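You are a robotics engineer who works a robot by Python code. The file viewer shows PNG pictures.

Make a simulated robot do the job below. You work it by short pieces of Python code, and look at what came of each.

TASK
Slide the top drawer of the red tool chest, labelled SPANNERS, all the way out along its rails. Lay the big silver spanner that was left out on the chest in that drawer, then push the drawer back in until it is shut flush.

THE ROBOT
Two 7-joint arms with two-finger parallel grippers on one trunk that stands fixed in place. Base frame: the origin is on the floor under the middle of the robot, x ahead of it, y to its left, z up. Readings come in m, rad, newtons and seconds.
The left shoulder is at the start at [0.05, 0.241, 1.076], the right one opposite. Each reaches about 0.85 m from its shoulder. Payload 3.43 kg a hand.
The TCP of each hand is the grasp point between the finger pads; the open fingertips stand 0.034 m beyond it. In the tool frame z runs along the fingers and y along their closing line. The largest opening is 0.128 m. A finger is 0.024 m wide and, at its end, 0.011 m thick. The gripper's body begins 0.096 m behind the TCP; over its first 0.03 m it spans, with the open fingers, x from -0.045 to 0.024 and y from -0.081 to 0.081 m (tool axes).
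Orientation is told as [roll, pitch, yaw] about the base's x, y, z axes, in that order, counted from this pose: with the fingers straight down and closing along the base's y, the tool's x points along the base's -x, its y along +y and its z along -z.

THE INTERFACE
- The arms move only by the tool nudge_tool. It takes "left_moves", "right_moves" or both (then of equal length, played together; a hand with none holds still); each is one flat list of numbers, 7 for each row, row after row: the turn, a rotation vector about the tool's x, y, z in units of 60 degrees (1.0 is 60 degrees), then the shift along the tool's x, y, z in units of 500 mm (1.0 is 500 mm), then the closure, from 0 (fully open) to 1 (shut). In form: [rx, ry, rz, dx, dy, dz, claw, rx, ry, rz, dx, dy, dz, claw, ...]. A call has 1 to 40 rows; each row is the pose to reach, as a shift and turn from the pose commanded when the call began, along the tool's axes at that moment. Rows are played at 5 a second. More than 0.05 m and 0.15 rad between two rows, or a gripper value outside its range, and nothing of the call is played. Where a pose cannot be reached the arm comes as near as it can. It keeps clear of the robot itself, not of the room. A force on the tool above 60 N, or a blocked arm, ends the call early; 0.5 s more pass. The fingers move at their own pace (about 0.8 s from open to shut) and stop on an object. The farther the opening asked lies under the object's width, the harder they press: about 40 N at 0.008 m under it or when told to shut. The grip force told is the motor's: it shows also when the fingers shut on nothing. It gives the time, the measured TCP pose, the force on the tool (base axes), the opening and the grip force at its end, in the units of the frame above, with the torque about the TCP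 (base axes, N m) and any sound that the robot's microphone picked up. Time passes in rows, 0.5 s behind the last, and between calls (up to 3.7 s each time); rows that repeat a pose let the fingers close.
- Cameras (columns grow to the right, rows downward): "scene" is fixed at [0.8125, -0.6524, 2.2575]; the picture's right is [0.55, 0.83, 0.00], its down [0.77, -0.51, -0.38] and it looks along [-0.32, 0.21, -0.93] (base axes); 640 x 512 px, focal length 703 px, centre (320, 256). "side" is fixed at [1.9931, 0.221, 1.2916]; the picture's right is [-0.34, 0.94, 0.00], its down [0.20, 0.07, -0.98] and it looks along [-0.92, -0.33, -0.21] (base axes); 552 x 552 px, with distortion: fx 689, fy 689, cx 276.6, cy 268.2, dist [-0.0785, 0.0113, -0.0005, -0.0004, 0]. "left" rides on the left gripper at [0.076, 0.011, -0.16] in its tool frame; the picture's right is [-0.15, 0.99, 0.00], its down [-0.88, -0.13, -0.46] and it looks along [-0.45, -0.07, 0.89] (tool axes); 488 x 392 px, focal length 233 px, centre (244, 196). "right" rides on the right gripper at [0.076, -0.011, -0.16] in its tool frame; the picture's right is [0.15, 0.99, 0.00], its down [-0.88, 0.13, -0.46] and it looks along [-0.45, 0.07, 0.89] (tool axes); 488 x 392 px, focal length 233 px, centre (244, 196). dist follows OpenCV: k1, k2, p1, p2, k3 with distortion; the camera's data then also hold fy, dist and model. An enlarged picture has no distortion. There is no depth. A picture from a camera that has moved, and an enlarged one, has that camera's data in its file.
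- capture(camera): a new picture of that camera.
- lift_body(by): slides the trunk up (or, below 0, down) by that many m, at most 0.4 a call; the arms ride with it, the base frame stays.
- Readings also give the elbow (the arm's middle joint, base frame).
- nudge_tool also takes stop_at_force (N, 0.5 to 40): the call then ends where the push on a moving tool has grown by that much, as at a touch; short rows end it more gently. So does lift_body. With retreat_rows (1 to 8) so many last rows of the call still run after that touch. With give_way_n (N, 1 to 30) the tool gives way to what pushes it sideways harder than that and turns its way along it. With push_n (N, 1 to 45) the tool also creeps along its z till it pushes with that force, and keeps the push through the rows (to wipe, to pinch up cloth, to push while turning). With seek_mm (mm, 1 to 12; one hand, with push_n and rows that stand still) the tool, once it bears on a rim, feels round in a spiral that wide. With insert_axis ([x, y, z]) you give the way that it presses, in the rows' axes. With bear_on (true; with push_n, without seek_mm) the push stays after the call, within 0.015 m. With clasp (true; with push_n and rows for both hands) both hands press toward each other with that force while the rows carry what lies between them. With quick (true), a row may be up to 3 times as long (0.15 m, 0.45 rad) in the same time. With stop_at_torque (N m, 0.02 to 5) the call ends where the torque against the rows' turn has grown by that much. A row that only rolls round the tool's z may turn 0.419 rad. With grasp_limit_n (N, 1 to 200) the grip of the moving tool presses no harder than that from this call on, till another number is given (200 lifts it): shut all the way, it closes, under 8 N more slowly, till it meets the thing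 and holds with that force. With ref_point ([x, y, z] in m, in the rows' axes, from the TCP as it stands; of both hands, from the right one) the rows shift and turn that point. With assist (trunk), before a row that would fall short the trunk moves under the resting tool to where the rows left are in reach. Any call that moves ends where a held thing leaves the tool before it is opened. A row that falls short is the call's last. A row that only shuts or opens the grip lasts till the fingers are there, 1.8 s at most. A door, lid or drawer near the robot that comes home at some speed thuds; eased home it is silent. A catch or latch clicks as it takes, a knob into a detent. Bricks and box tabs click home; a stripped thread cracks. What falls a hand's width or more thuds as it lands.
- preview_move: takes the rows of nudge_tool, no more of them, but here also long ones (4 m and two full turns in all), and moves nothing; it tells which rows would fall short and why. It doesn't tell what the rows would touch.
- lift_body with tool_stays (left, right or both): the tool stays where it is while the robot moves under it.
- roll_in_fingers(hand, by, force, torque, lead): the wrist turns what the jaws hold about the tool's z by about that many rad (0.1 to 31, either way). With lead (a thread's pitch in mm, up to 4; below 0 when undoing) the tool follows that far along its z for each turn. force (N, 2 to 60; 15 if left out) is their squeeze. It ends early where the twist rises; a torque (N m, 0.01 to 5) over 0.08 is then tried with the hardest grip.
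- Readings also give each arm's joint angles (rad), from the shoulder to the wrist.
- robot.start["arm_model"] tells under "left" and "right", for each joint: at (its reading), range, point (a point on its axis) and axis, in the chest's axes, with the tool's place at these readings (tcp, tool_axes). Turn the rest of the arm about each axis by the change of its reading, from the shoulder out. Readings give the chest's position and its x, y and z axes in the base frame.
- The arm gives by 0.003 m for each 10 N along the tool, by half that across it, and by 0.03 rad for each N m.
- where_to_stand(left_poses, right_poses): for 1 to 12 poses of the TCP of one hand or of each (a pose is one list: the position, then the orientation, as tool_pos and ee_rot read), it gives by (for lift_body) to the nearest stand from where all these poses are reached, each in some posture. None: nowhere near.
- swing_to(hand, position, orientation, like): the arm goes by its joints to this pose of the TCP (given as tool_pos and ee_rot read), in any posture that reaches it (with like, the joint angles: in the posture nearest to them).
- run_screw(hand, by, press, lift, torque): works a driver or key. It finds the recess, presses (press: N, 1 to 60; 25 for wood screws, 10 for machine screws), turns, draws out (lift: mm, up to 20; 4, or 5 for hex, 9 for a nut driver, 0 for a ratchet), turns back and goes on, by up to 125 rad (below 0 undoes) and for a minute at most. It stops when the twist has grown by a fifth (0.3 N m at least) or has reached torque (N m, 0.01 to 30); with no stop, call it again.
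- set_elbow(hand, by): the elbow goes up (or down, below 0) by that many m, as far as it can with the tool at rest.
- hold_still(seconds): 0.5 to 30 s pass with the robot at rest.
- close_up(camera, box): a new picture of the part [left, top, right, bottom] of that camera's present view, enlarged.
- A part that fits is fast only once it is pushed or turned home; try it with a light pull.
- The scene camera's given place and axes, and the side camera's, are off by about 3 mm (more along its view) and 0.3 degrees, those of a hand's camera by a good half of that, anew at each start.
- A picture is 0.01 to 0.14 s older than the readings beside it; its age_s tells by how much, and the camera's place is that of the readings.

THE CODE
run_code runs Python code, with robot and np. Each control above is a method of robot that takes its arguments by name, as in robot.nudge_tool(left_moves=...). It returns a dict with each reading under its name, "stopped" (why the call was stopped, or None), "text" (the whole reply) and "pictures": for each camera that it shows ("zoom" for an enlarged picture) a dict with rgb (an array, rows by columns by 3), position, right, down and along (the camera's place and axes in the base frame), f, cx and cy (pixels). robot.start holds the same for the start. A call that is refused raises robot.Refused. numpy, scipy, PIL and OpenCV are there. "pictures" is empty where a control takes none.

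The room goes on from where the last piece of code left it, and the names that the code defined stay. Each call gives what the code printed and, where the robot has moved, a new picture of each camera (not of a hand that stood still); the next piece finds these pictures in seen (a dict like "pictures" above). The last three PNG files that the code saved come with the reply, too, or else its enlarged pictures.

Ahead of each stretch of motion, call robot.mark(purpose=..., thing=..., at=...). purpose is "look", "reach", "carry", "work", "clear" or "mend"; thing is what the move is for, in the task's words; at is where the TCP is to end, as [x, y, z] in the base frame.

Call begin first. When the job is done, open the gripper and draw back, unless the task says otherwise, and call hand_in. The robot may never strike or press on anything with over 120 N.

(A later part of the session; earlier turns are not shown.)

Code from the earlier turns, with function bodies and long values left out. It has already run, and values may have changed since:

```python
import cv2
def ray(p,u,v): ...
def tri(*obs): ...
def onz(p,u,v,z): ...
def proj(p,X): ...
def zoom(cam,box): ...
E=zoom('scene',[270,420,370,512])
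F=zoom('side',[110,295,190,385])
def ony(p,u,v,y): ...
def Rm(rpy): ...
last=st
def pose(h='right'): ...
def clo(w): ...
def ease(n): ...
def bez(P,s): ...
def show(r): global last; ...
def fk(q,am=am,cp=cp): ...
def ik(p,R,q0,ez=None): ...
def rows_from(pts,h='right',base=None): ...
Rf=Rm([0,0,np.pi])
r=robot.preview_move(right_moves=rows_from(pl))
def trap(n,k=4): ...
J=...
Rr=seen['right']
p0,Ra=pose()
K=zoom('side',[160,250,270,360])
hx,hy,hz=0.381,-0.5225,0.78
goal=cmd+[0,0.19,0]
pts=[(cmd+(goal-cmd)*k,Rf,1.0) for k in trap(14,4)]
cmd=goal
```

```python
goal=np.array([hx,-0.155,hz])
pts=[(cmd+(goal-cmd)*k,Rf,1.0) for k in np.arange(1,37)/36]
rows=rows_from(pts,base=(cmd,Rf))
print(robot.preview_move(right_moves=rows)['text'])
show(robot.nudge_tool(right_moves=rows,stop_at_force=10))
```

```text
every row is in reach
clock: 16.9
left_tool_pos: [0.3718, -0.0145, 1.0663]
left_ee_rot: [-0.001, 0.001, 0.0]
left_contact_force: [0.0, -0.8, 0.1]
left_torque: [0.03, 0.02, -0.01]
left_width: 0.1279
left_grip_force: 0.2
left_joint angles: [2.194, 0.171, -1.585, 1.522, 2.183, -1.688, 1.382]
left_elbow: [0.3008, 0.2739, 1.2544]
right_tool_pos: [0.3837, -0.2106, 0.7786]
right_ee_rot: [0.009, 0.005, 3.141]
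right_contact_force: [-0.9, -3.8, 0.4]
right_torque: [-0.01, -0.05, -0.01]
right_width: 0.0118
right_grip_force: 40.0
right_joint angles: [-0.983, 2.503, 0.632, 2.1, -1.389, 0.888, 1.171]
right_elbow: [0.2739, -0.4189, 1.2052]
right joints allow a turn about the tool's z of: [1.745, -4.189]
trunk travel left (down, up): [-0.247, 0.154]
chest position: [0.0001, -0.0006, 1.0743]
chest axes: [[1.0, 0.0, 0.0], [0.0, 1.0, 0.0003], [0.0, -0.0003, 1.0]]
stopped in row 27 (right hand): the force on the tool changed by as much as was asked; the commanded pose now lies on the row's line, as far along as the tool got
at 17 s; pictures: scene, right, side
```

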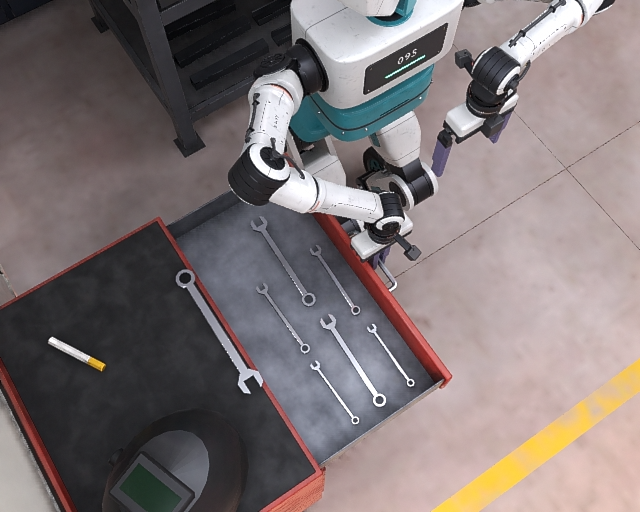

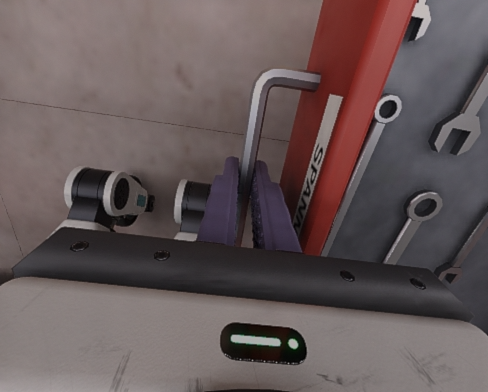

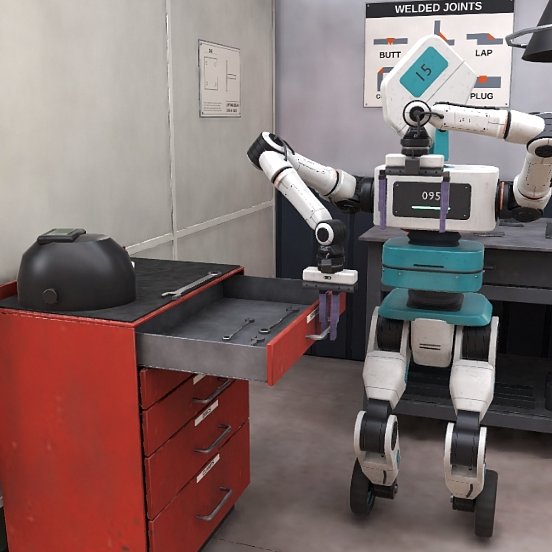

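```python
L=zoom('scene',[160,180,460,480]);M=zoom('side',[125,255,365,405]);N=zoom('side',[195,280,315,370])
```

```text
at 17 s; pictures: 034_zoom.png, 035_zoom.png, 036_zoom.png
```

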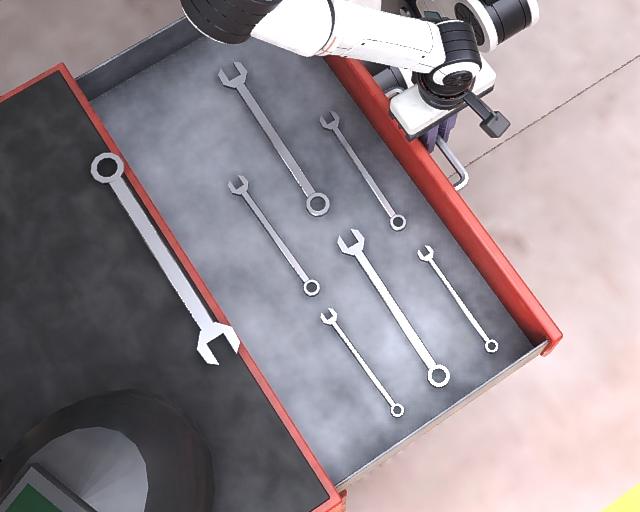

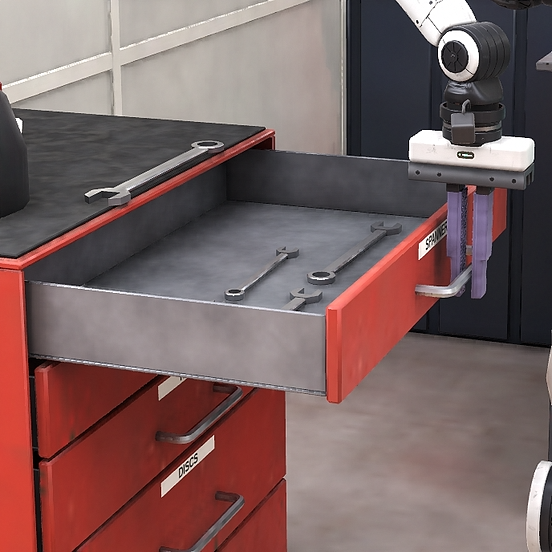

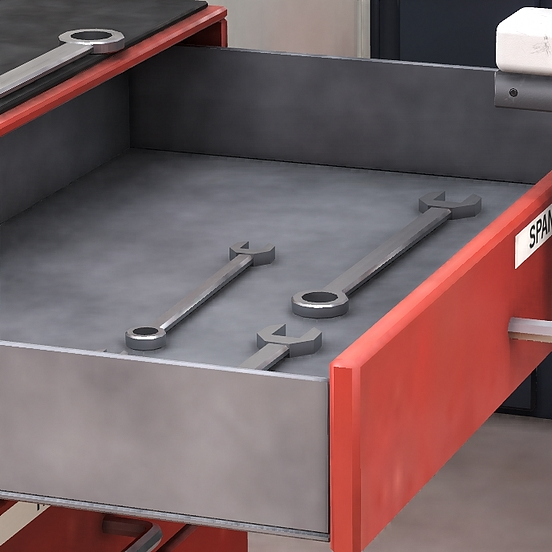

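```python
print('ring A',tri((L,311.5,287),(N,146,331)),'ring B',tri((L,317.5,203),(N,319,297)))
def onx(p,u,v,x):
    o,d=ray(p,u,v);return o+d*(x-o[0])/d[0]
a=tri((L,317.5,203),(N,319,297))[0]
print('ring B front top/bot',onx(N,319,306,a[0]+0.0155),onx(N,319,317,a[0]+0.0155))
zf=0.742
print('back corner',onz(N,130,148,zf),onz(N,0,221,zf),'side',onz(N,530,185,zf))
for n,(u,v) in dict(a1=(238,185),a2=(311,287),b1=(329,316),b2=(397,410),c1=(233,75),c2=(317,203),d1=(350,242),d2=(438,376),a1edge=(229,187),b1edge=(321,318)).items():print(n,onz(L,u,v,0.748))
print('front',tri((L,560,337),(N,357,366)))
print('big',onz(L,107,167,0.8515),onz(L,218,364,0.8515),onz(L,237,353,0.8515))
```

```text
ring A (array([ 0.4629, -0.4598,  0.7471]), [0.0, 0.0]) ring B (array([ 0.372 , -0.3912,  0.7472]), [0.0006, 0.0006])
ring B front top/bot [ 0.3875 -0.386   0.7468] [ 0.3875 -0.3861  0.7403]
back corner [ 0.0848 -0.6377  0.742 ] [ 0.2764 -0.6413  0.742 ] side [ 0.0838 -0.3534  0.742 ]
a1 [ 0.2921 -0.4652  0.748 ]
a2 [ 0.4627 -0.4604  0.748 ]
b1 [ 0.5073 -0.462   0.748 ]
b2 [ 0.6527 -0.457   0.748 ]
c1 [ 0.151  -0.3859  0.748 ]
c2 [ 0.3715 -0.3914  0.748 ]
d1 [ 0.4404 -0.3849  0.748 ]
d2 [ 0.6466 -0.3903  0.748 ]
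a1edge [ 0.2878 -0.4767  0.748 ]
b1edge [ 0.5038 -0.4719  0.748 ]
front (array([ 0.6973, -0.2523,  0.8245]), [0.0018, 0.0018])
big [ 0.2169 -0.6018  0.8515] [ 0.5039 -0.6149  0.8515] [ 0.5052 -0.5895  0.8515]
at 17 s; pictures: none, as the robot has not moved
```

```python
cmd=np.array([hx,-0.2106,hz])
pts=[(cmd+[0,0.003*k,0],Rf,1.0) for k in range(1,9)]
show(robot.nudge_tool(right_moves=rows_from(pts,base=(cmd,Rf)),stop_at_force=18))
```

```text
clock: 18.3
left_tool_pos: [0.3719, -0.0145, 1.0663]
left_ee_rot: [-0.001, 0.001, 0.0]
left_contact_force: [-0.9, -0.2, -0.5]
left_torque: [-0.04, 0.02, -0.01]
left_width: 0.1279
left_grip_force: 0.1
left_joint angles: [2.194, 0.171, -1.585, 1.522, 2.183, -1.686, 1.384]
left_elbow: [0.3008, 0.2739, 1.2544]
right_tool_pos: [0.3837, -0.2106, 0.7786]
right_ee_rot: [0.014, 0.004, 3.141]
right_contact_force: [0.8, -3.9, 0.0]
right_torque: [-0.13, -0.11, -0.07]
right_width: 0.0118
right_grip_force: 40.1
right_joint angles: [-0.986, 2.503, 0.639, 2.098, -1.395, 0.897, 1.178]
right_elbow: [0.2706, -0.4154, 1.2019]
right joints allow a turn about the tool's z of: [1.745, -4.189]
trunk travel left (down, up): [-0.246, 0.155]
chest position: [0.0001, -0.0006, 1.0745]
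chest axes: [[1.0, 0.0, 0.0], [0.0, 1.0, 0.0003], [0.0, -0.0003, 1.0]]
stopped in row 4 (right hand): the force on the tool changed by as much as was asked; the commanded pose now lies on the row's line, as far along as the tool got
at 18 s; pictures: scene, side
```

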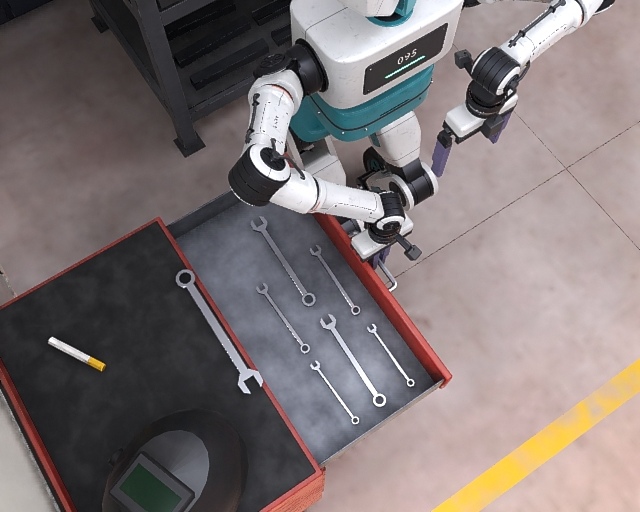

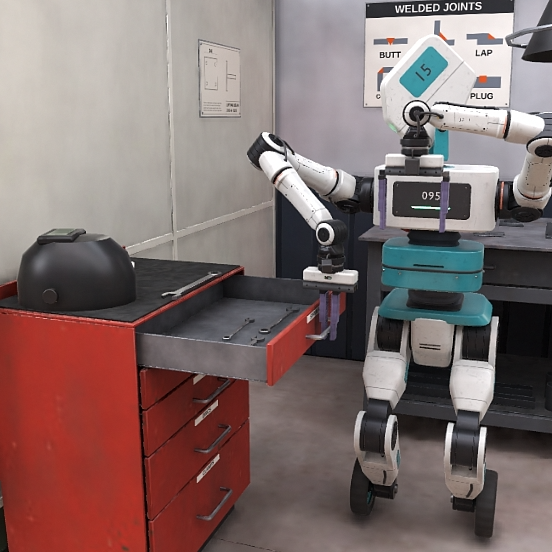

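```python
def smooth_path(W,rad,s):
    W=[np.array(w,float) for w in W];X=[W[0]]
    for i in range(1,len(W)-1):
        a=W[i-1]-W[i];b=W[i+1]-W[i];ra,rb=rad[i-1]
        A_=W[i]+a/np.linalg.norm(a)*ra;B_=W[i]+b/np.linalg.norm(b)*rb
        X+=[(1-t)**2*A_+2*t*(1-t)*W[i]+t*t*B_ for t in np.linspace(0,1,30)]
    X.append(W[-1]);X=np.array(X)
    Ls=np.r_[0,np.cumsum(np.linalg.norm(np.diff(X,axis=0),axis=1))]
    return [np.array([np.interp(k*Ls[-1],Ls,X[:,j]) for j in range(3)]) for k in s]
cmd=np.array([hx,-0.2106,hz])
goal=np.array([0.352,-0.6005,0.90])
P=smooth_path([cmd,[hx,-0.2106,0.93],[0.352,-0.6005,0.93],goal],[(0.075,0.08),(0.08,0.028)],trap(18,3))
pts=[(cmd,Rf,clo(0.028))]+[(p,Rf,clo(0.028) if p[1]>-0.26 else clo(0.042)) for p in P]
rows=rows_from(pts,base=(cmd,Rf))
pv=robot.preview_move(right_moves=rows)['text'];print(pv)
if 'would fall short' not in pv:
    robot.mark(purpose='reach',thing='big silver spanner',at=[0.352,-0.6005,0.879])
    show(robot.nudge_tool(right_moves=rows));cmd=goal
    J=zoom('right',[144,40,364,260]);K=zoom('side',[150,240,230,320])
```

```text
every row is in reach
clock: 23.2
left_tool_pos: [0.3719, -0.0143, 1.0664]
left_ee_rot: [-0.001, 0.001, 0.0]
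left_contact_force: [-0.2, -0.1, -0.2]
left_torque: [-0.04, -0.01, -0.03]
left_width: 0.1279
left_grip_force: 0.1
left_joint angles: [2.194, 0.171, -1.585, 1.522, 2.183, -1.688, 1.384]
left_elbow: [0.3008, 0.2739, 1.2544]
right_tool_pos: [0.3524, -0.6002, 0.9011]
right_ee_rot: [-0.003, 0.004, -3.143]
right_contact_force: [-0.4, 0.3, 0.3]
right_torque: [-0.02, -0.02, 0.01]
right_width: 0.0416
right_grip_force: 0.0
right_joint angles: [-0.18, 1.496, 0.456, 1.504, -1.663, 1.834, -0.101]
right_elbow: [0.0651, -0.5506, 1.0575]
right joints allow a turn about the tool's z of: [2.967, -2.793]
trunk travel left (down, up): [-0.247, 0.154]
chest position: [0.0001, -0.0004, 1.0744]
chest axes: [[1.0, 0.0, 0.0], [0.0, 1.0, 0.0], [0.0, 0.0, 1.0]]
at 23 s; pictures: scene, right, side, 041_zoom.png, 042_zoom.png
```

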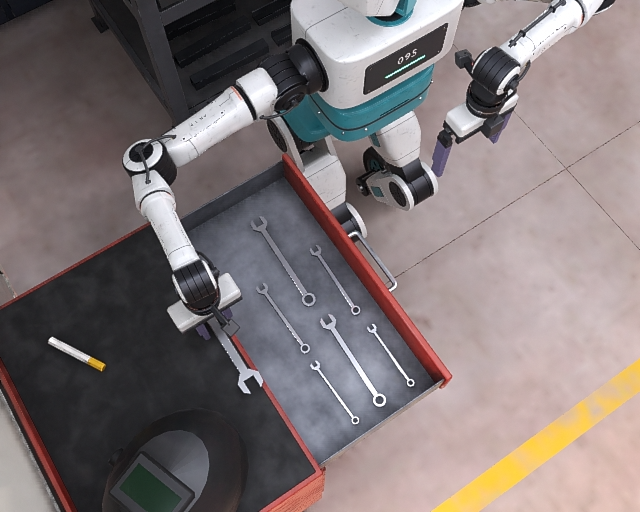

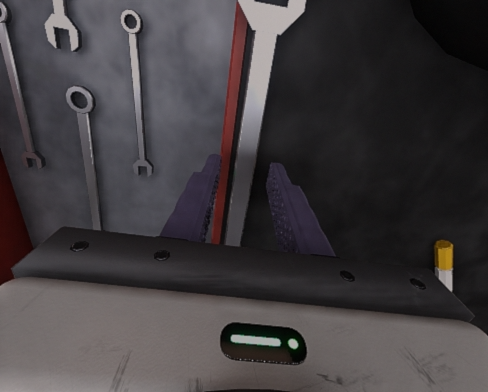

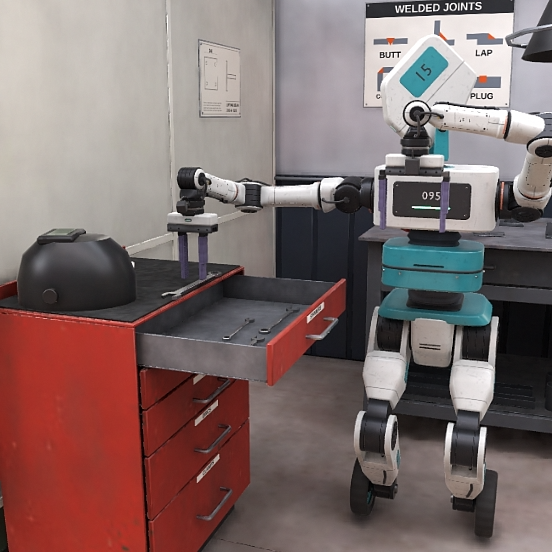

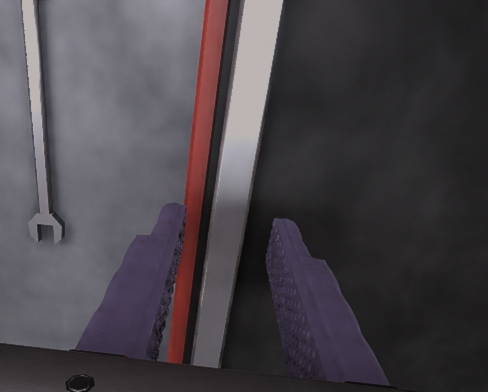

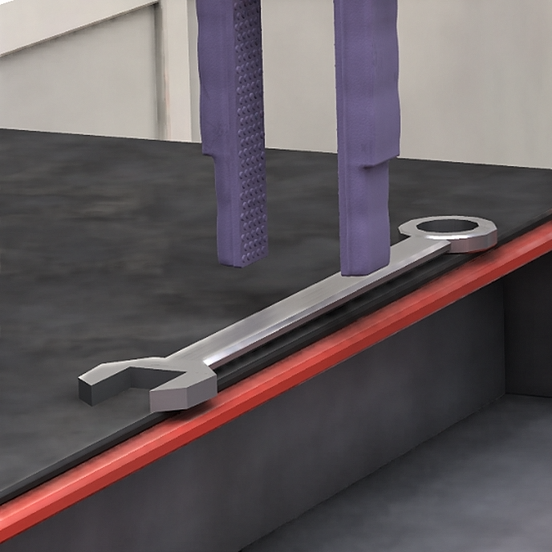

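```python
print([onz(J,u,v,0.849) for u,v in [(243,10),(283,10),(215,200),(250,200),(192,355),(223,355)]])
p,R=pose()
print('tip proj',proj(K,p+R@[0.012,0.0208,0.034]),proj(K,p+R@[0.012,-0.0208,0.034]))
print('tip meas',onx(K,241,267,0.3644),onx(K,341,275,0.3644))
print('jaw',onx(K,150,390,0.505),onx(K,150,411,0.505),onx(K,92,385,0.505),onx(K,92,405,0.505))
print('ring A',tri((seen['right'],131,21),(N,146,331),(L,311.5,287)))
```

```text
[array([ 0.4498, -0.5908,  0.849 ]), array([ 0.4523, -0.6078,  0.849 ]), array([ 0.3654, -0.5901,  0.849 ]), array([ 0.368 , -0.6081,  0.849 ]), array([ 0.2648, -0.5891,  0.849 ]), array([ 0.2676, -0.6084,  0.849 ])]
tip proj [249.7729 261.33  ] [345.2514 269.1898]
tip meas [ 0.3644 -0.6249  0.8644] [ 0.3644 -0.5813  0.8646]
jaw [ 0.505  -0.5905  0.852 ] [ 0.505  -0.5907  0.8441] [ 0.505  -0.6143  0.8518] [ 0.505  -0.6146  0.8442]
ring A (array([ 0.4636, -0.4588,  0.7481]), [0.0016, 0.0009, 0.0011])
at 23 s; pictures: none, as the robot has not moved
```

```python
print(J['position'],last['pictures']['right']['position'])
g=np.array([0.352,-0.5998,0.8788])
pts=[(cmd+(g-cmd)*k,Rf,clo(0.042)) for k in np.arange(1,6)/5]
r=robot.nudge_tool(right_moves=rows_from(pts,base=(cmd,Rf)),stop_at_force=4);last=r
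print(r['stopped'],r['right_tool_pos'],r['right_contact_force'])
dz=0.001 if r['stopped'] or r['right_contact_force'][2]>2 else 0
show(robot.nudge_tool(right_moves=[0,0,0,0,0,-dz/0.5,1.0]))
J=zoom('right',[144,40,364,260]);K=zoom('side',[150,240,230,320])
```

```text
Traceback (most recent call last):
  File "code19", line 2, in <module>
    print(J['position'],last['pictures']['right']['position'])
                        ~~~~~~~~~~~~~~~~^^^^^^^^^
KeyError: 'right'
at 23 s; pictures: none, as the robot has not moved
```

```python
g=np.array([0.352,-0.5998,0.8788])
pts=[(cmd+(g-cmd)*k,Rf,clo(0.042)) for k in np.arange(1,6)/5]
r=robot.nudge_tool(right_moves=rows_from(pts,base=(cmd,Rf)),stop_at_force=4);last=r
print(r['stopped'],r['right_tool_pos'],r['right_contact_force'])
dz=0.001 if r['stopped'] or r['right_contact_force'][2]>2 else 0
show(robot.nudge_tool(right_moves=[0,0,0,0,0,-dz/0.5,1.0]))
J=zoom('right',[144,40,364,260]);K=zoom('side',[150,240,230,320])
```

```text
None [0.3526, -0.5995, 0.8793] [0.3, -0.6, -0.3]
clock: 26.0
left_tool_pos: [0.3719, -0.0143, 1.0663]
left_ee_rot: [-0.001, 0.001, 0.0]
left_contact_force: [-0.1, 0.0, 0.7]
left_mean force: [0.18, -0.26, -0.07]
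left_torque: [0.01, 0.0, 0.01]
left_width: 0.1279
left_grip_force: 0.1
left_joint angles: [2.194, 0.171, -1.585, 1.522, 2.182, -1.686, 1.384]
left_elbow: [0.3008, 0.2739, 1.2544]
right_tool_pos: [0.3525, -0.5995, 0.8793]
right_ee_rot: [-0.004, 0.006, -3.141]
right_contact_force: [-0.4, 0.8, 0.3]
right_mean force: [0.05, -0.11, -0.05]
right_torque: [0.01, -0.05, -0.03]
right_width: 0.0188
right_grip_force: 39.9
right_joint angles: [-0.267, 1.475, 0.496, 1.517, -1.674, 1.785, -0.101]
right_elbow: [0.0628, -0.5515, 1.0507]
right joints allow a turn about the tool's z of: [3.142, -2.793]
trunk travel left (down, up): [-0.247, 0.154]
chest position: [0.0001, -0.0004, 1.0748]
chest axes: [[1.0, 0.0, 0.0], [0.0, 1.0, 0.0], [0.0, 0.0, 1.0]]
at 26 s; pictures: scene, right, side, 046_zoom.png, 047_zoom.png
```

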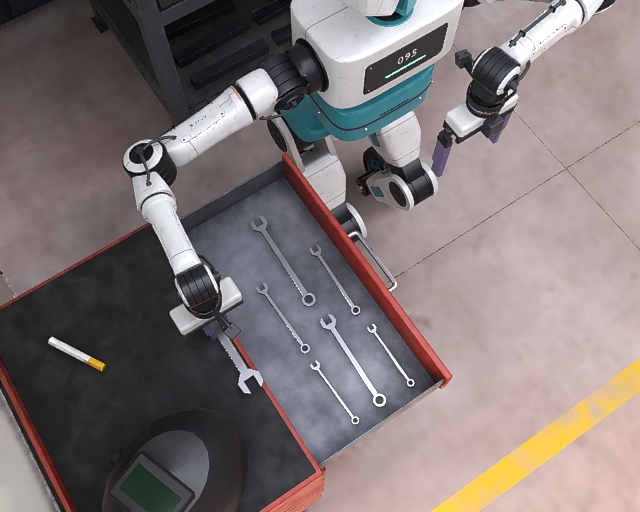

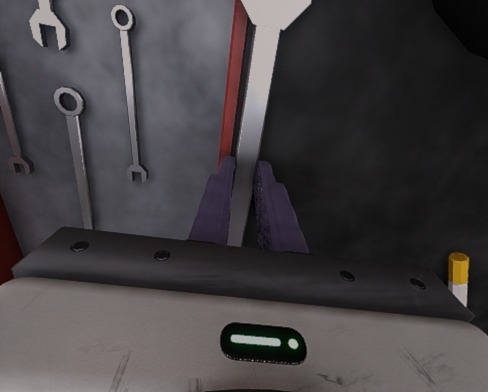

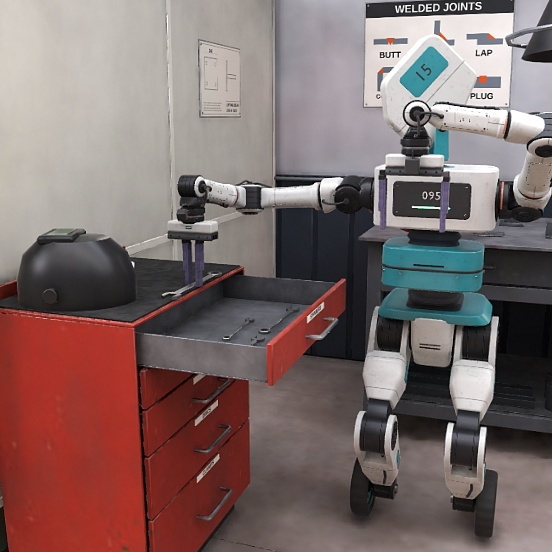

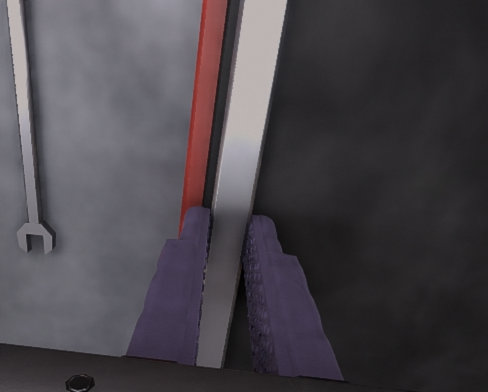

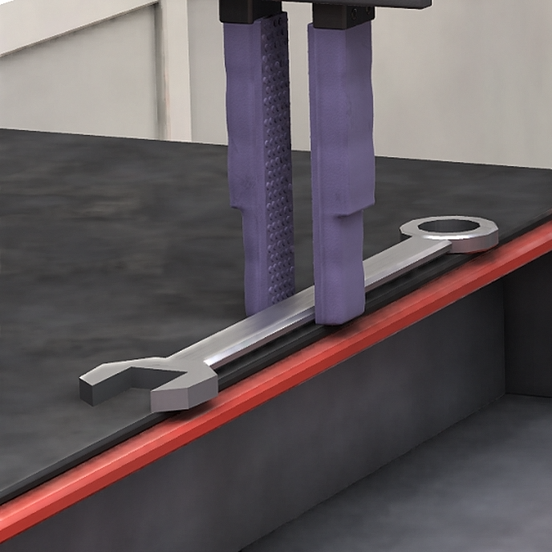

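```python
cmd=g.copy()
goal=np.array([0.36,-0.523,0.792])
P=smooth_path([cmd,cmd+[0,0,0.035],[0.36,-0.523,cmd[2]+0.035],goal],[(0.025,0.03),(0.035,0.035)],trap(14,3))
rows=rows_from([(p,Rf,1.0) for p in P],base=(cmd,Rf))
pv=robot.preview_move(right_moves=rows)['text'];print(pv)
if 'would fall short' not in pv:
    robot.mark(purpose='carry',thing='big silver spanner into the top drawer',at=[0.36,-0.523,0.776])
    show(robot.nudge_tool(right_moves=rows));cmd=goal
    K=zoom('side',[160,270,280,380])
```

```text
every row is in reach
clock: 29.3
left_tool_pos: [0.372, -0.0145, 1.0663]
left_ee_rot: [-0.001, 0.001, 0.0]
left_contact_force: [0.3, -0.6, -0.1]
left_torque: [0.02, -0.03, -0.02]
left_width: 0.1279
left_grip_force: 0.1
left_joint angles: [2.196, 0.171, -1.585, 1.52, 2.183, -1.688, 1.382]
left_elbow: [0.3009, 0.2737, 1.2559]
right_tool_pos: [0.362, -0.5233, 0.7914]
right_ee_rot: [-0.001, 0.006, -3.142]
right_contact_force: [-0.2, 0.2, -2.4]
right_torque: [0.03, 0.07, -0.01]
right_width: 0.0188
right_grip_force: 40.0
right_joint angles: [-0.443, 1.51, 0.344, 1.747, -1.641, 1.477, 0.157]
right_elbow: [0.0644, -0.5514, 1.0557]
right joints allow a turn about the tool's z of: [2.793, -3.142]
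trunk travel left (down, up): [-0.247, 0.154]
chest position: [0.0002, -0.0006, 1.074]
chest axes: [[1.0, 0.0, -0.0001], [0.0, 1.0, 0.0002], [0.0001, -0.0002, 1.0]]
at 29 s; pictures: scene, right, side, 051_zoom.png
```

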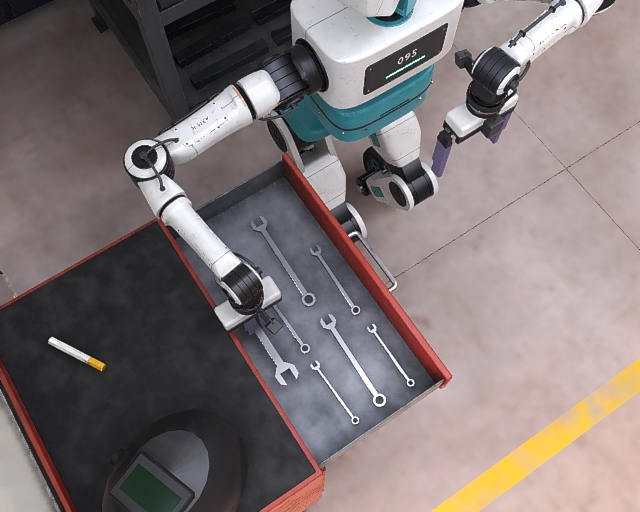

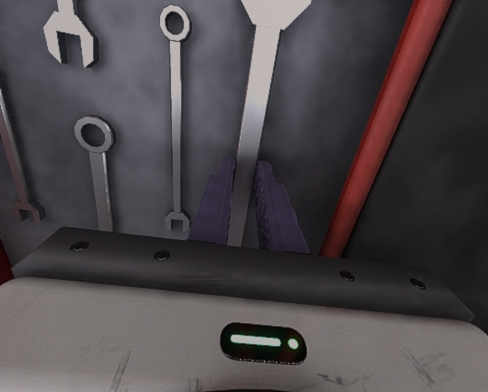

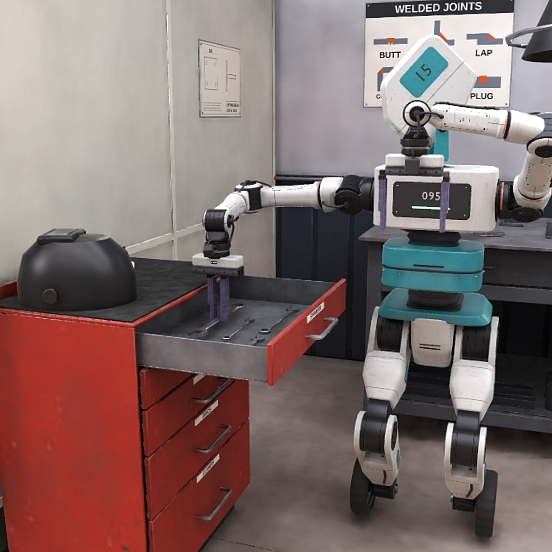

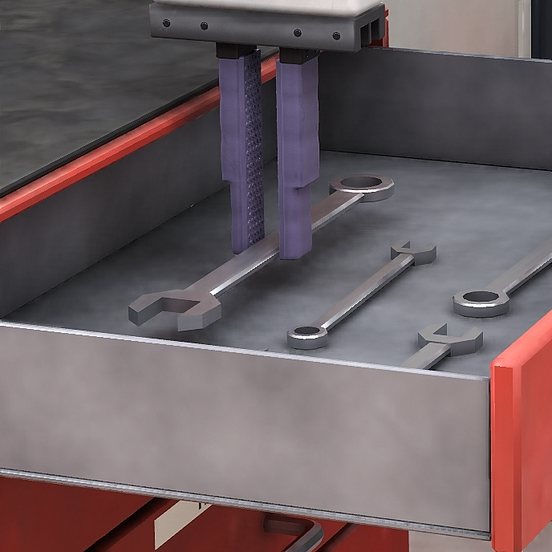

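```python
pts=[(cmd+[0,0,-0.003*k],Rf,1.0) for k in range(1,9)]
show(robot.nudge_tool(right_moves=rows_from(pts,base=(cmd,Rf)),stop_at_force=4))
K=zoom('side',[160,270,280,380])
```

```text
clock: 31.4
left_tool_pos: [0.372, -0.0143, 1.0663]
left_ee_rot: [-0.001, 0.001, 0.0]
left_contact_force: [0.3, 0.8, 0.4]
left_torque: [-0.01, 0.0, 0.01]
left_width: 0.1279
left_grip_force: 0.2
left_joint angles: [2.196, 0.171, -1.585, 1.52, 2.183, -1.688, 1.382]
left_elbow: [0.3009, 0.2737, 1.2559]
right_tool_pos: [0.3616, -0.5236, 0.7745]
right_ee_rot: [-0.001, 0.006, -3.141]
right_contact_force: [-0.1, -0.7, -2.4]
right_torque: [0.01, -0.11, 0.03]
right_width: 0.0188
right_grip_force: 40.2
right_joint angles: [-0.463, 1.534, 0.288, 1.74, -1.632, 1.398, 0.161]
right_elbow: [0.0659, -0.549, 1.0602]
right joints allow a turn about the tool's z of: [2.793, -3.142]
trunk travel left (down, up): [-0.246, 0.155]
chest position: [0.0002, -0.0005, 1.074]
chest axes: [[1.0, 0.0, -0.0001], [0.0, 1.0, 0.0001], [0.0001, -0.0001, 1.0]]
stopped in row 8 (right hand): the force on the tool changed by as much as was asked; the commanded pose now lies on the row's line, as far along as the tool got
at 31 s; pictures: scene, right, side, 054_zoom.png
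```

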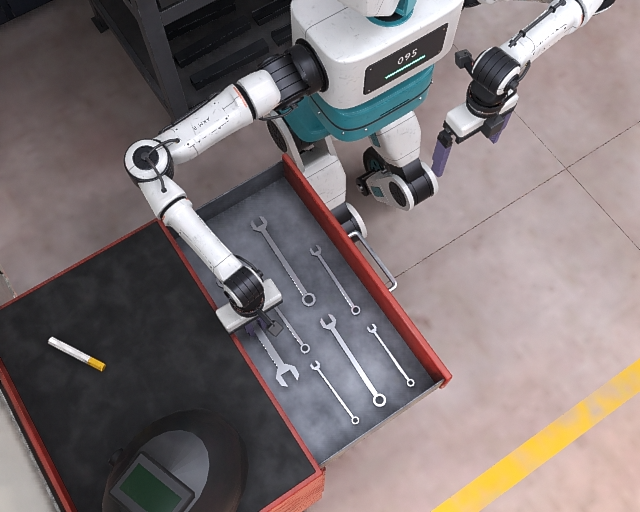

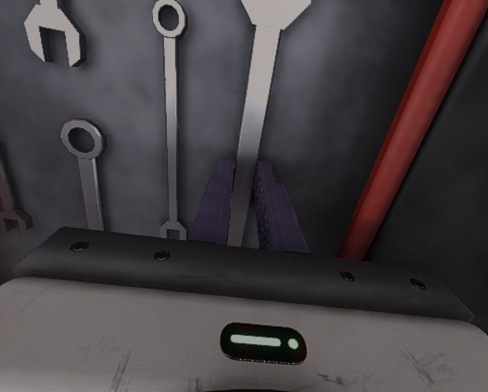

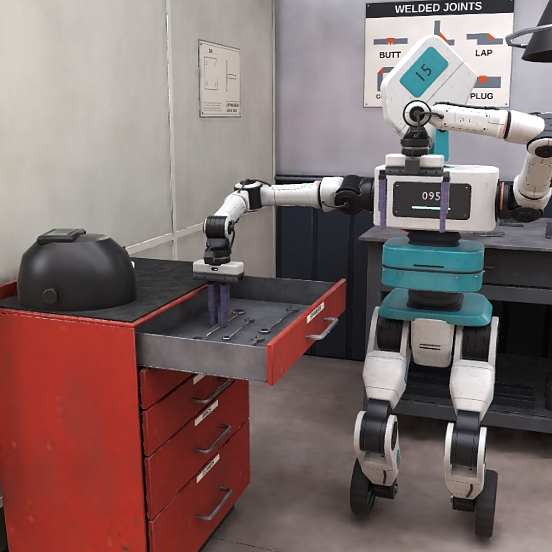

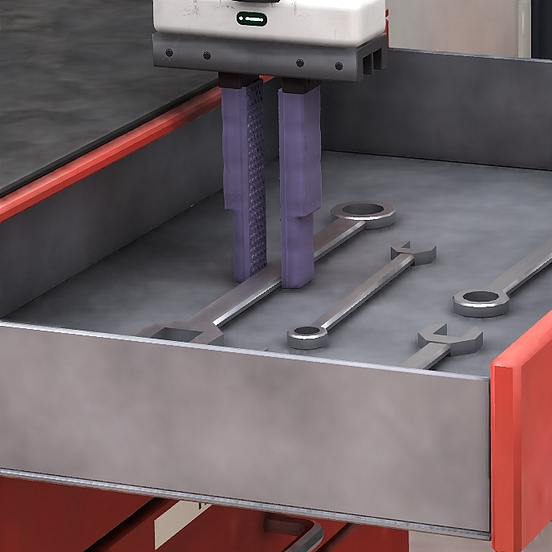

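```python
cmd=np.array([0.36,-0.523,0.775])
robot.mark(purpose='clear',thing='big silver spanner',at=list(cmd))
r=robot.nudge_tool(right_moves=[0,0,0,0,0,0,clo(0.036)]);last=r
print(r['right_width'],r['right_contact_force'],r['stopped'],[l for l in r['text'].split('\n') if 'sound' in l or 'heard' in l])
goal=np.array([0.381,-0.2106,0.878])
P=smooth_path([cmd,[0.36,-0.523,0.915],[0.381,-0.2106,0.915],goal],[(0.09,0.1),(0.06,0.034)],trap(16,3))
pts=[(p,Rf,clo(0.036) if p[2]<0.83 else clo(0.028)) for p in P]
rows=rows_from(pts,base=(cmd,Rf))
pv=robot.preview_move(right_moves=rows)['text'];print(pv)
if 'would fall short' not in pv and r['right_width']>0.03:
    robot.mark(purpose='reach',thing='handle of the top drawer labelled SPANNERS',at=[0.381,-0.2106,0.78])
    show(robot.nudge_tool(right_moves=rows));cmd=goal
    J=zoom('right',[144,100,344,300]);L2=zoom('scene',[160,180,460,480])
```

```text
0.0358 [0.6, 0.0, 0.5] None []
every row is in reach
clock: 35.7
left_tool_pos: [0.3718, -0.0143, 1.0663]
left_ee_rot: [-0.001, 0.001, 0.0]
left_contact_force: [0.9, -0.6, -0.3]
left_torque: [0.02, 0.0, 0.0]
left_width: 0.1279
left_grip_force: 0.1
left_joint angles: [2.196, 0.169, -1.585, 1.518, 2.183, -1.689, 1.382]
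left_elbow: [0.3009, 0.2737, 1.2559]
right_tool_pos: [0.3822, -0.2086, 0.8774]
right_ee_rot: [0.004, 0.005, -3.142]
right_contact_force: [0.2, 0.3, 0.0]
right_torque: [0.04, 0.01, 0.0]
right_width: 0.0274
right_grip_force: 0.1
right_joint angles: [-0.752, 2.433, 0.726, 2.115, -1.145, 1.103, 1.042]
right_elbow: [0.2278, -0.4336, 1.2439]
right joints allow a turn about the tool's z of: [1.92, -4.014]
trunk travel left (down, up): [-0.246, 0.155]
chest position: [-0.0002, 0.0001, 1.0745]
chest axes: [[1.0, 0.0, 0.0], [0.0, 1.0, -0.0001], [0.0, 0.0001, 1.0]]
at 36 s; pictures: scene, right, side, 059_zoom.png, 060_zoom.png
```

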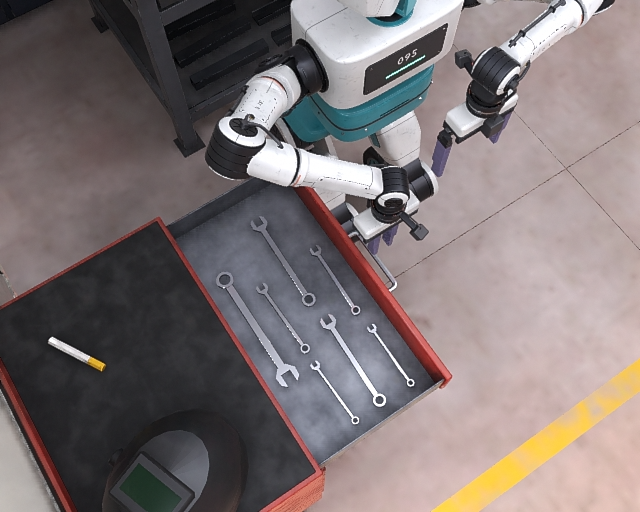

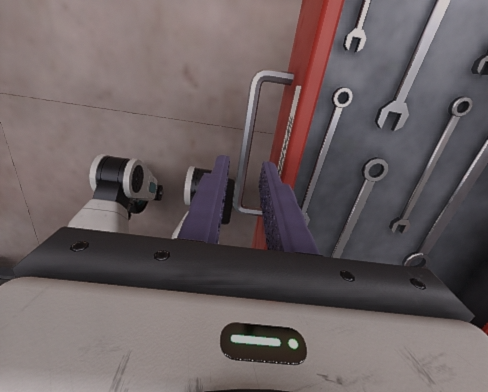

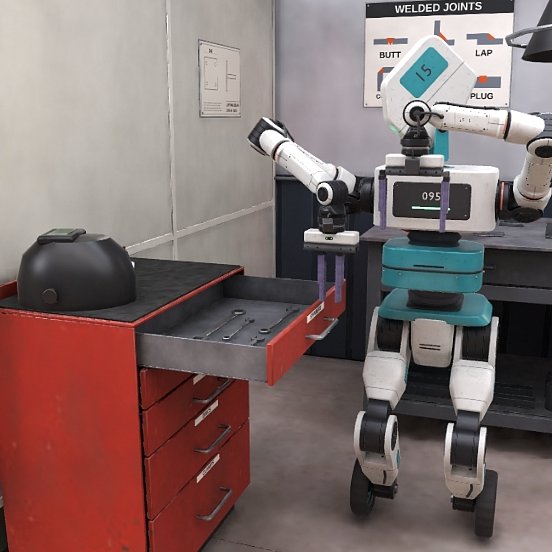

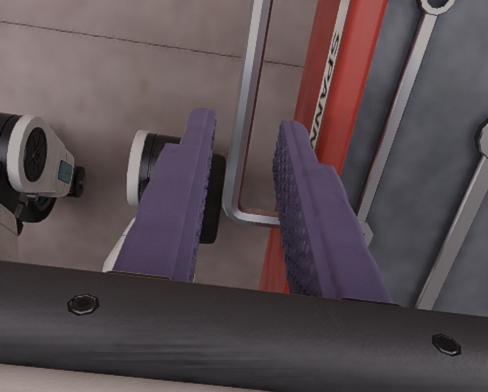

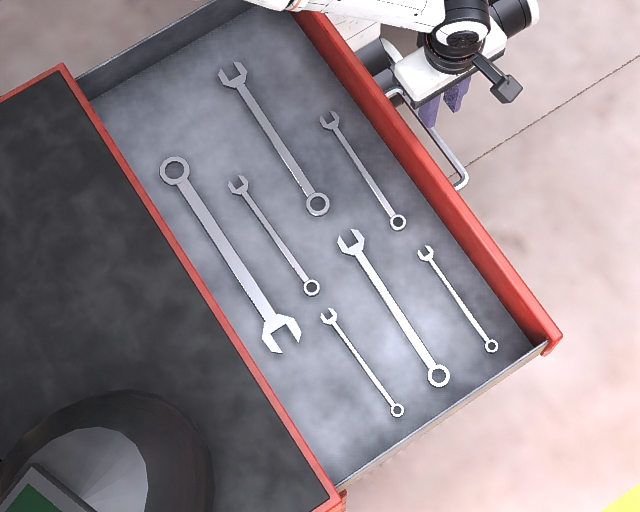

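```python
print(onz(J,247,80,0.77))
goal=np.array([hx,-0.2106,hz])
pts=[(cmd+(goal-cmd)*k,Rf,clo(0.028)) for k in trap(7,2)]+[(goal,Rf,1.0)]
rows=rows_from(pts,base=(cmd,Rf))
pv=robot.preview_move(right_moves=rows)['text'];print(pv)
assert 'would fall short' not in pv
r=robot.nudge_tool(right_moves=rows);last=r;cmd=goal
print(r['stopped'],r['right_tool_pos'],r['right_width'],r['right_contact_force'])
if not r['stopped'] and 0.009<r['right_width']<0.014:
    robot.mark(purpose='work',thing='top drawer labelled SPANNERS: push it shut flush',at=[hx,hy,hz])
    goal=np.array([hx,-0.503,hz])
    rows=rows_from([(cmd+(goal-cmd)*k,Rf,1.0) for k in trap(20,5)],base=(cmd,Rf))
    pv=robot.preview_move(right_moves=rows)['text'];print(pv)
    assert 'would fall short' not in pv
    show(robot.nudge_tool(right_moves=rows));cmd=goal
```

```text
[ 0.3935 -0.2099  0.77  ]
every row is in reach
None [0.3823, -0.2109, 0.7781] 0.0115 [0.8, -3.6, 1.0]
every row is in reach
clock: 42.5
left_tool_pos: [0.3716, -0.0141, 1.0665]
left_ee_rot: [-0.001, 0.001, 0.0]
left_contact_force: [0.3, 0.2, 0.9]
left_torque: [0.0, -0.01, -0.05]
left_width: 0.1279
left_grip_force: 0.0
left_joint angles: [2.196, 0.169, -1.585, 1.52, 2.183, -1.688, 1.382]
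left_elbow: [0.3009, 0.2737, 1.2559]
right_tool_pos: [0.3811, -0.4999, 0.779]
right_ee_rot: [-0.008, 0.002, -3.139]
right_contact_force: [-3.4, 2.8, 0.7]
right_torque: [0.22, -0.02, 0.01]
right_width: 0.0115
right_grip_force: 39.9
right_joint angles: [-0.565, 1.782, 0.22, 1.73, -1.433, 1.19, 0.213]
right_elbow: [0.1057, -0.546, 1.1203]
right joints allow a turn about the tool's z of: [2.793, -3.142]
trunk travel left (down, up): [-0.246, 0.155]
chest position: [-0.0008, 0.0001, 1.0752]
chest axes: [[1.0, 0.0, 0.0003], [0.0, 1.0, -0.0003], [-0.0003, 0.0003, 1.0]]
at 43 s; pictures: scene, right, side
```

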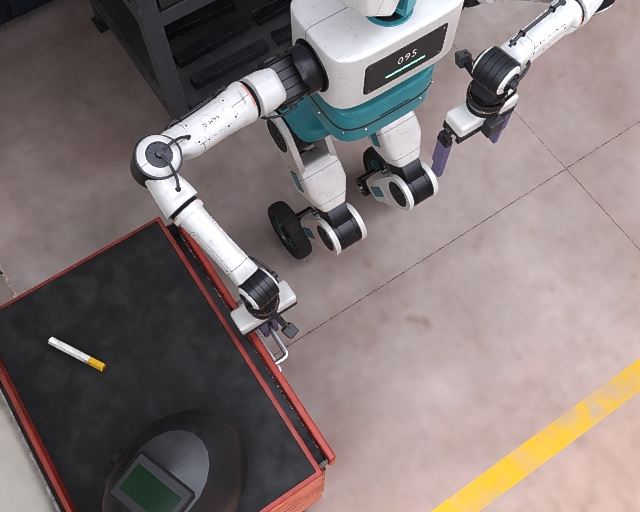

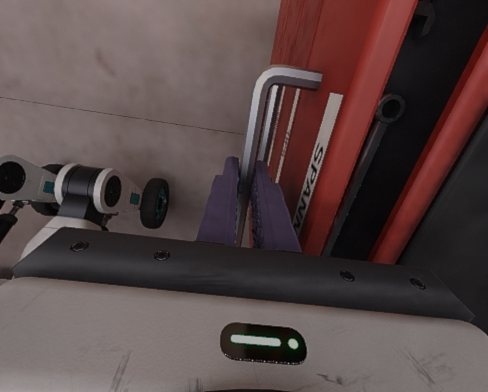

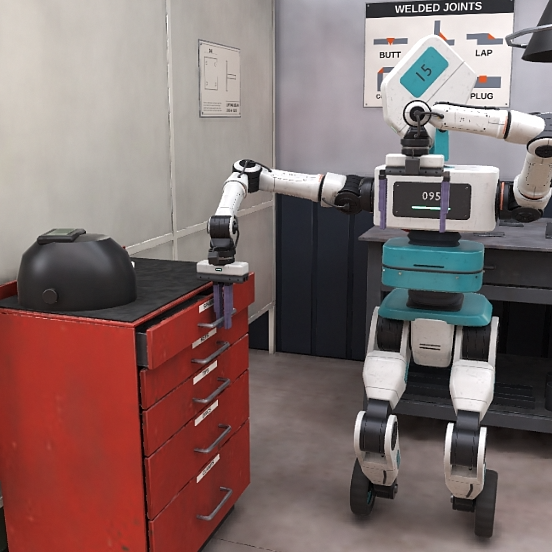

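```python
pts=[(cmd+[0,-0.003*k,0],Rf,1.0) for k in range(1,12)]
show(robot.nudge_tool(right_moves=rows_from(pts,base=(cmd,Rf)),stop_at_force=14))
E2=zoom('scene',[270,420,370,512]);F2=zoom('side',[110,295,190,385])
```

```text
clock: 45.2
left_tool_pos: [0.3717, -0.0142, 1.0664]
left_ee_rot: [-0.001, 0.001, 0.0]
left_contact_force: [0.2, -0.5, -1.5]
left_torque: [0.0, -0.02, -0.01]
left_width: 0.1279
left_grip_force: 0.1
left_joint angles: [2.196, 0.169, -1.585, 1.52, 2.183, -1.689, 1.382]
left_elbow: [0.3009, 0.2737, 1.2559]
right_tool_pos: [0.381, -0.5226, 0.78]
right_ee_rot: [-0.006, 0.002, -3.141]
right_contact_force: [-1.8, 2.8, 0.9]
right_torque: [-0.12, -0.1, -0.01]
right_width: 0.0115
right_grip_force: 39.6
right_joint angles: [-0.55, 1.763, 0.208, 1.663, -1.422, 1.206, 0.136]
right_elbow: [0.0985, -0.5448, 1.1234]
right joints allow a turn about the tool's z of: [3.491, -3.142]
trunk travel left (down, up): [-0.246, 0.155]
chest position: [-0.0007, 0.0, 1.0752]
chest axes: [[1.0, 0.0, 0.0002], [0.0, 1.0, -0.0002], [-0.0002, 0.0002, 1.0]]
heard: click
stopped in row 11 (right hand): the force on the tool changed by as much as was asked; the commanded pose now lies on the row's line, as far along as the tool got
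at 45 s; pictures: scene, right, side, 068_zoom.png, 069_zoom.png
```

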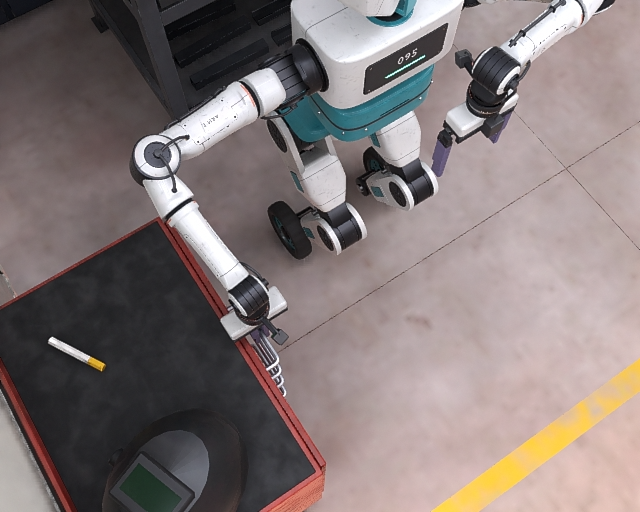

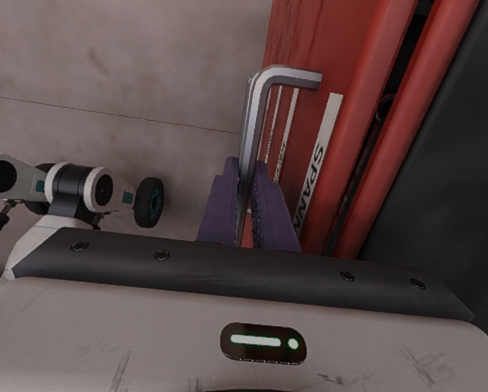

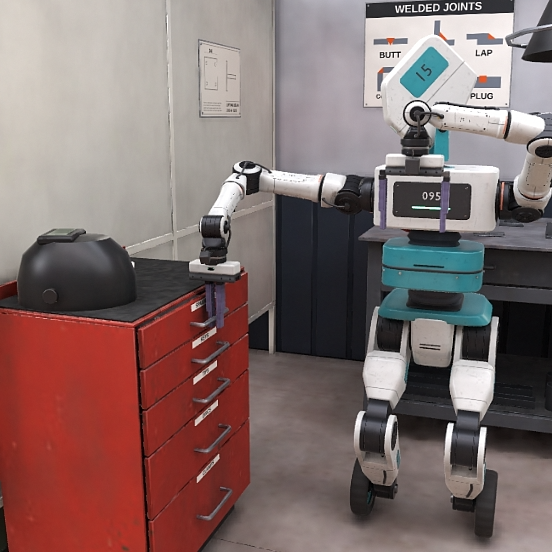

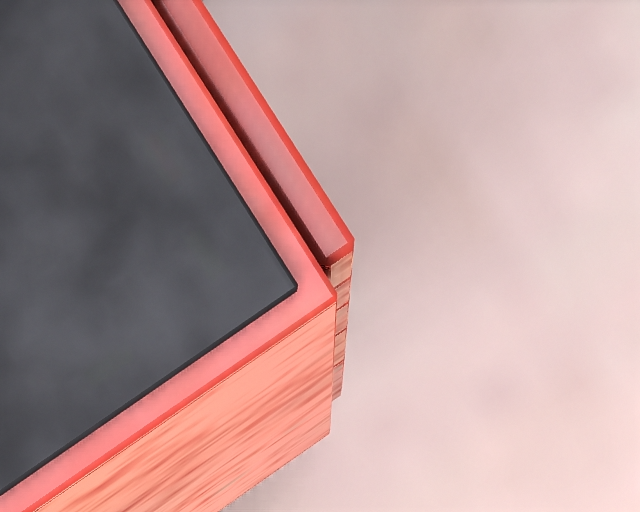

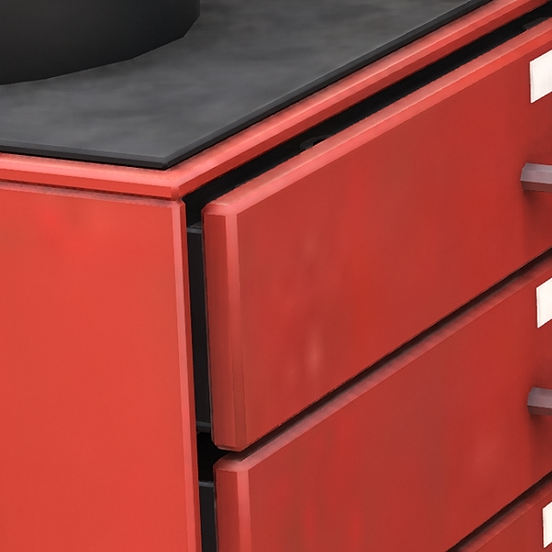

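```python
cmd=np.array([hx,-0.5226,hz]);goal=np.array([0.35,-0.43,0.98])
P=smooth_path([cmd,[hx,-0.5226,0.92],goal],[(0.07,0.06)],trap(12,3))
pts=[(cmd,Rf,clo(0.028))]+[(p,Rf,clo(0.028) if p[2]<0.90 else 0.0) for p in P]
rows=rows_from(pts,base=(cmd,Rf))
pv=robot.preview_move(right_moves=rows)['text'];print(pv)
assert 'would fall short' not in pv
robot.mark(purpose='clear',thing='handle of the top drawer labelled SPANNERS',at=list(goal))
show(robot.nudge_tool(right_moves=rows))
E2=zoom('scene',[270,420,370,512]);F2=zoom('side',[110,295,190,385])
for a,b,sl in ((E,E2,np.s_[180:280,290:390]),(F,F2,np.s_[190:440,198:300])):
    ga,gb=[cv2.cvtColor(x['rgb'],cv2.COLOR_RGB2GRAY)[sl].astype(np.float32) for x in (a,b)]
    print('shift px vs start',cv2.phaseCorrelate(ga,gb))
```

```text
every row is in reach
clock: 48.6
left_tool_pos: [0.3718, -0.0143, 1.0663]
left_ee_rot: [-0.001, 0.001, 0.0]
left_contact_force: [-1.4, -0.4, 0.2]
left_torque: [0.02, -0.01, -0.01]
left_width: 0.1279
left_grip_force: 0.0
left_joint angles: [2.196, 0.169, -1.583, 1.518, 2.183, -1.689, 1.382]
left_elbow: [0.3009, 0.2737, 1.2559]
right_tool_pos: [0.3496, -0.4302, 0.9784]
right_ee_rot: [0.0, 0.008, 3.139]
right_contact_force: [0.3, -0.2, 0.2]
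right_torque: [0.01, -0.01, 0.0]
right_width: 0.128
right_grip_force: 0.0
right_joint angles: [-0.042, 1.843, 0.319, 1.93, -1.22, 1.716, 0.438]
right_elbow: [0.0722, -0.538, 1.165]
right joints allow a turn about the tool's z of: [2.967, -3.491]
trunk travel left (down, up): [-0.246, 0.155]
chest position: [-0.0005, 0.0, 1.0747]
chest axes: [[1.0, 0.0, 0.0], [0.0, 1.0, -0.0001], [0.0, 0.0001, 1.0]]
shift px vs start ((-0.004981838288379947, 0.054792248101065866), 0.9994054053306579)
shift px vs start ((0.024369116825752712, 0.02415878266961613), 0.9713380932278103)
at 49 s; pictures: scene, right, side, 073_zoom.png, 074_zoom.png
```

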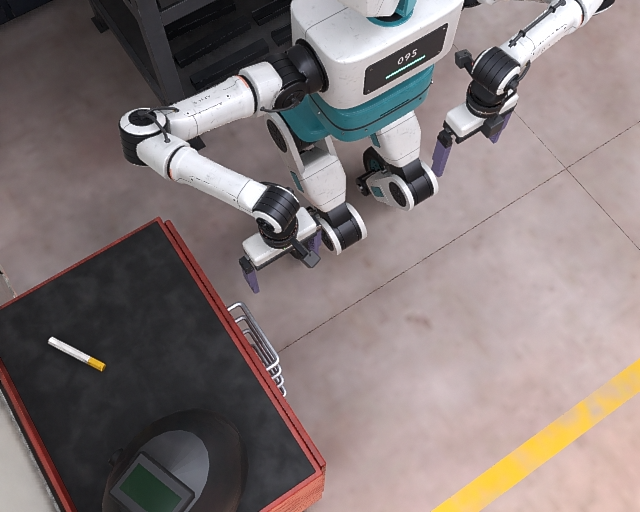

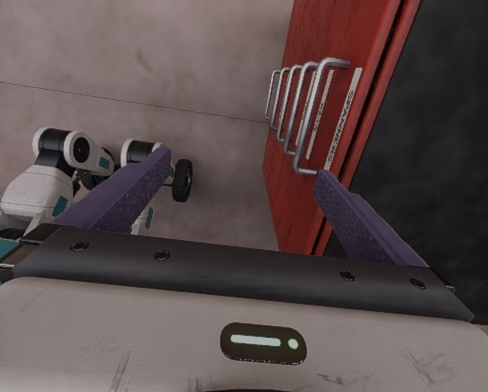

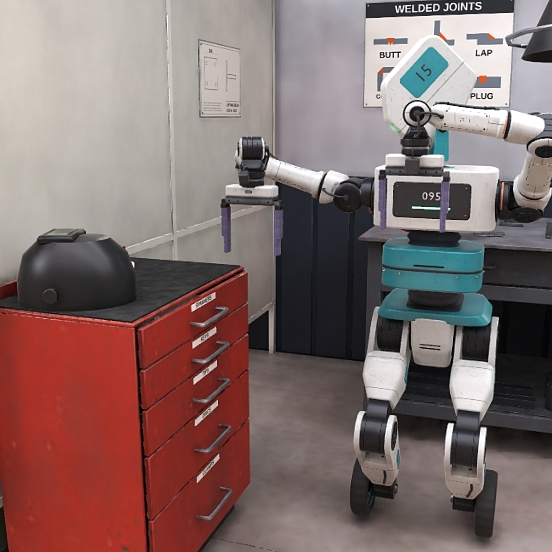

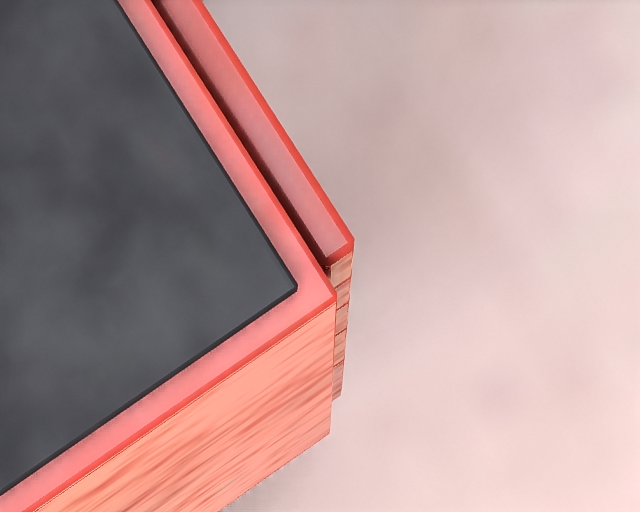

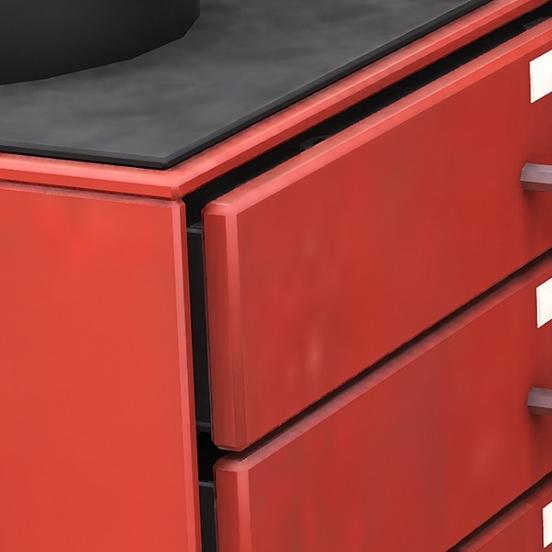

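Request:
hand_in()

```text
Handed in.
```

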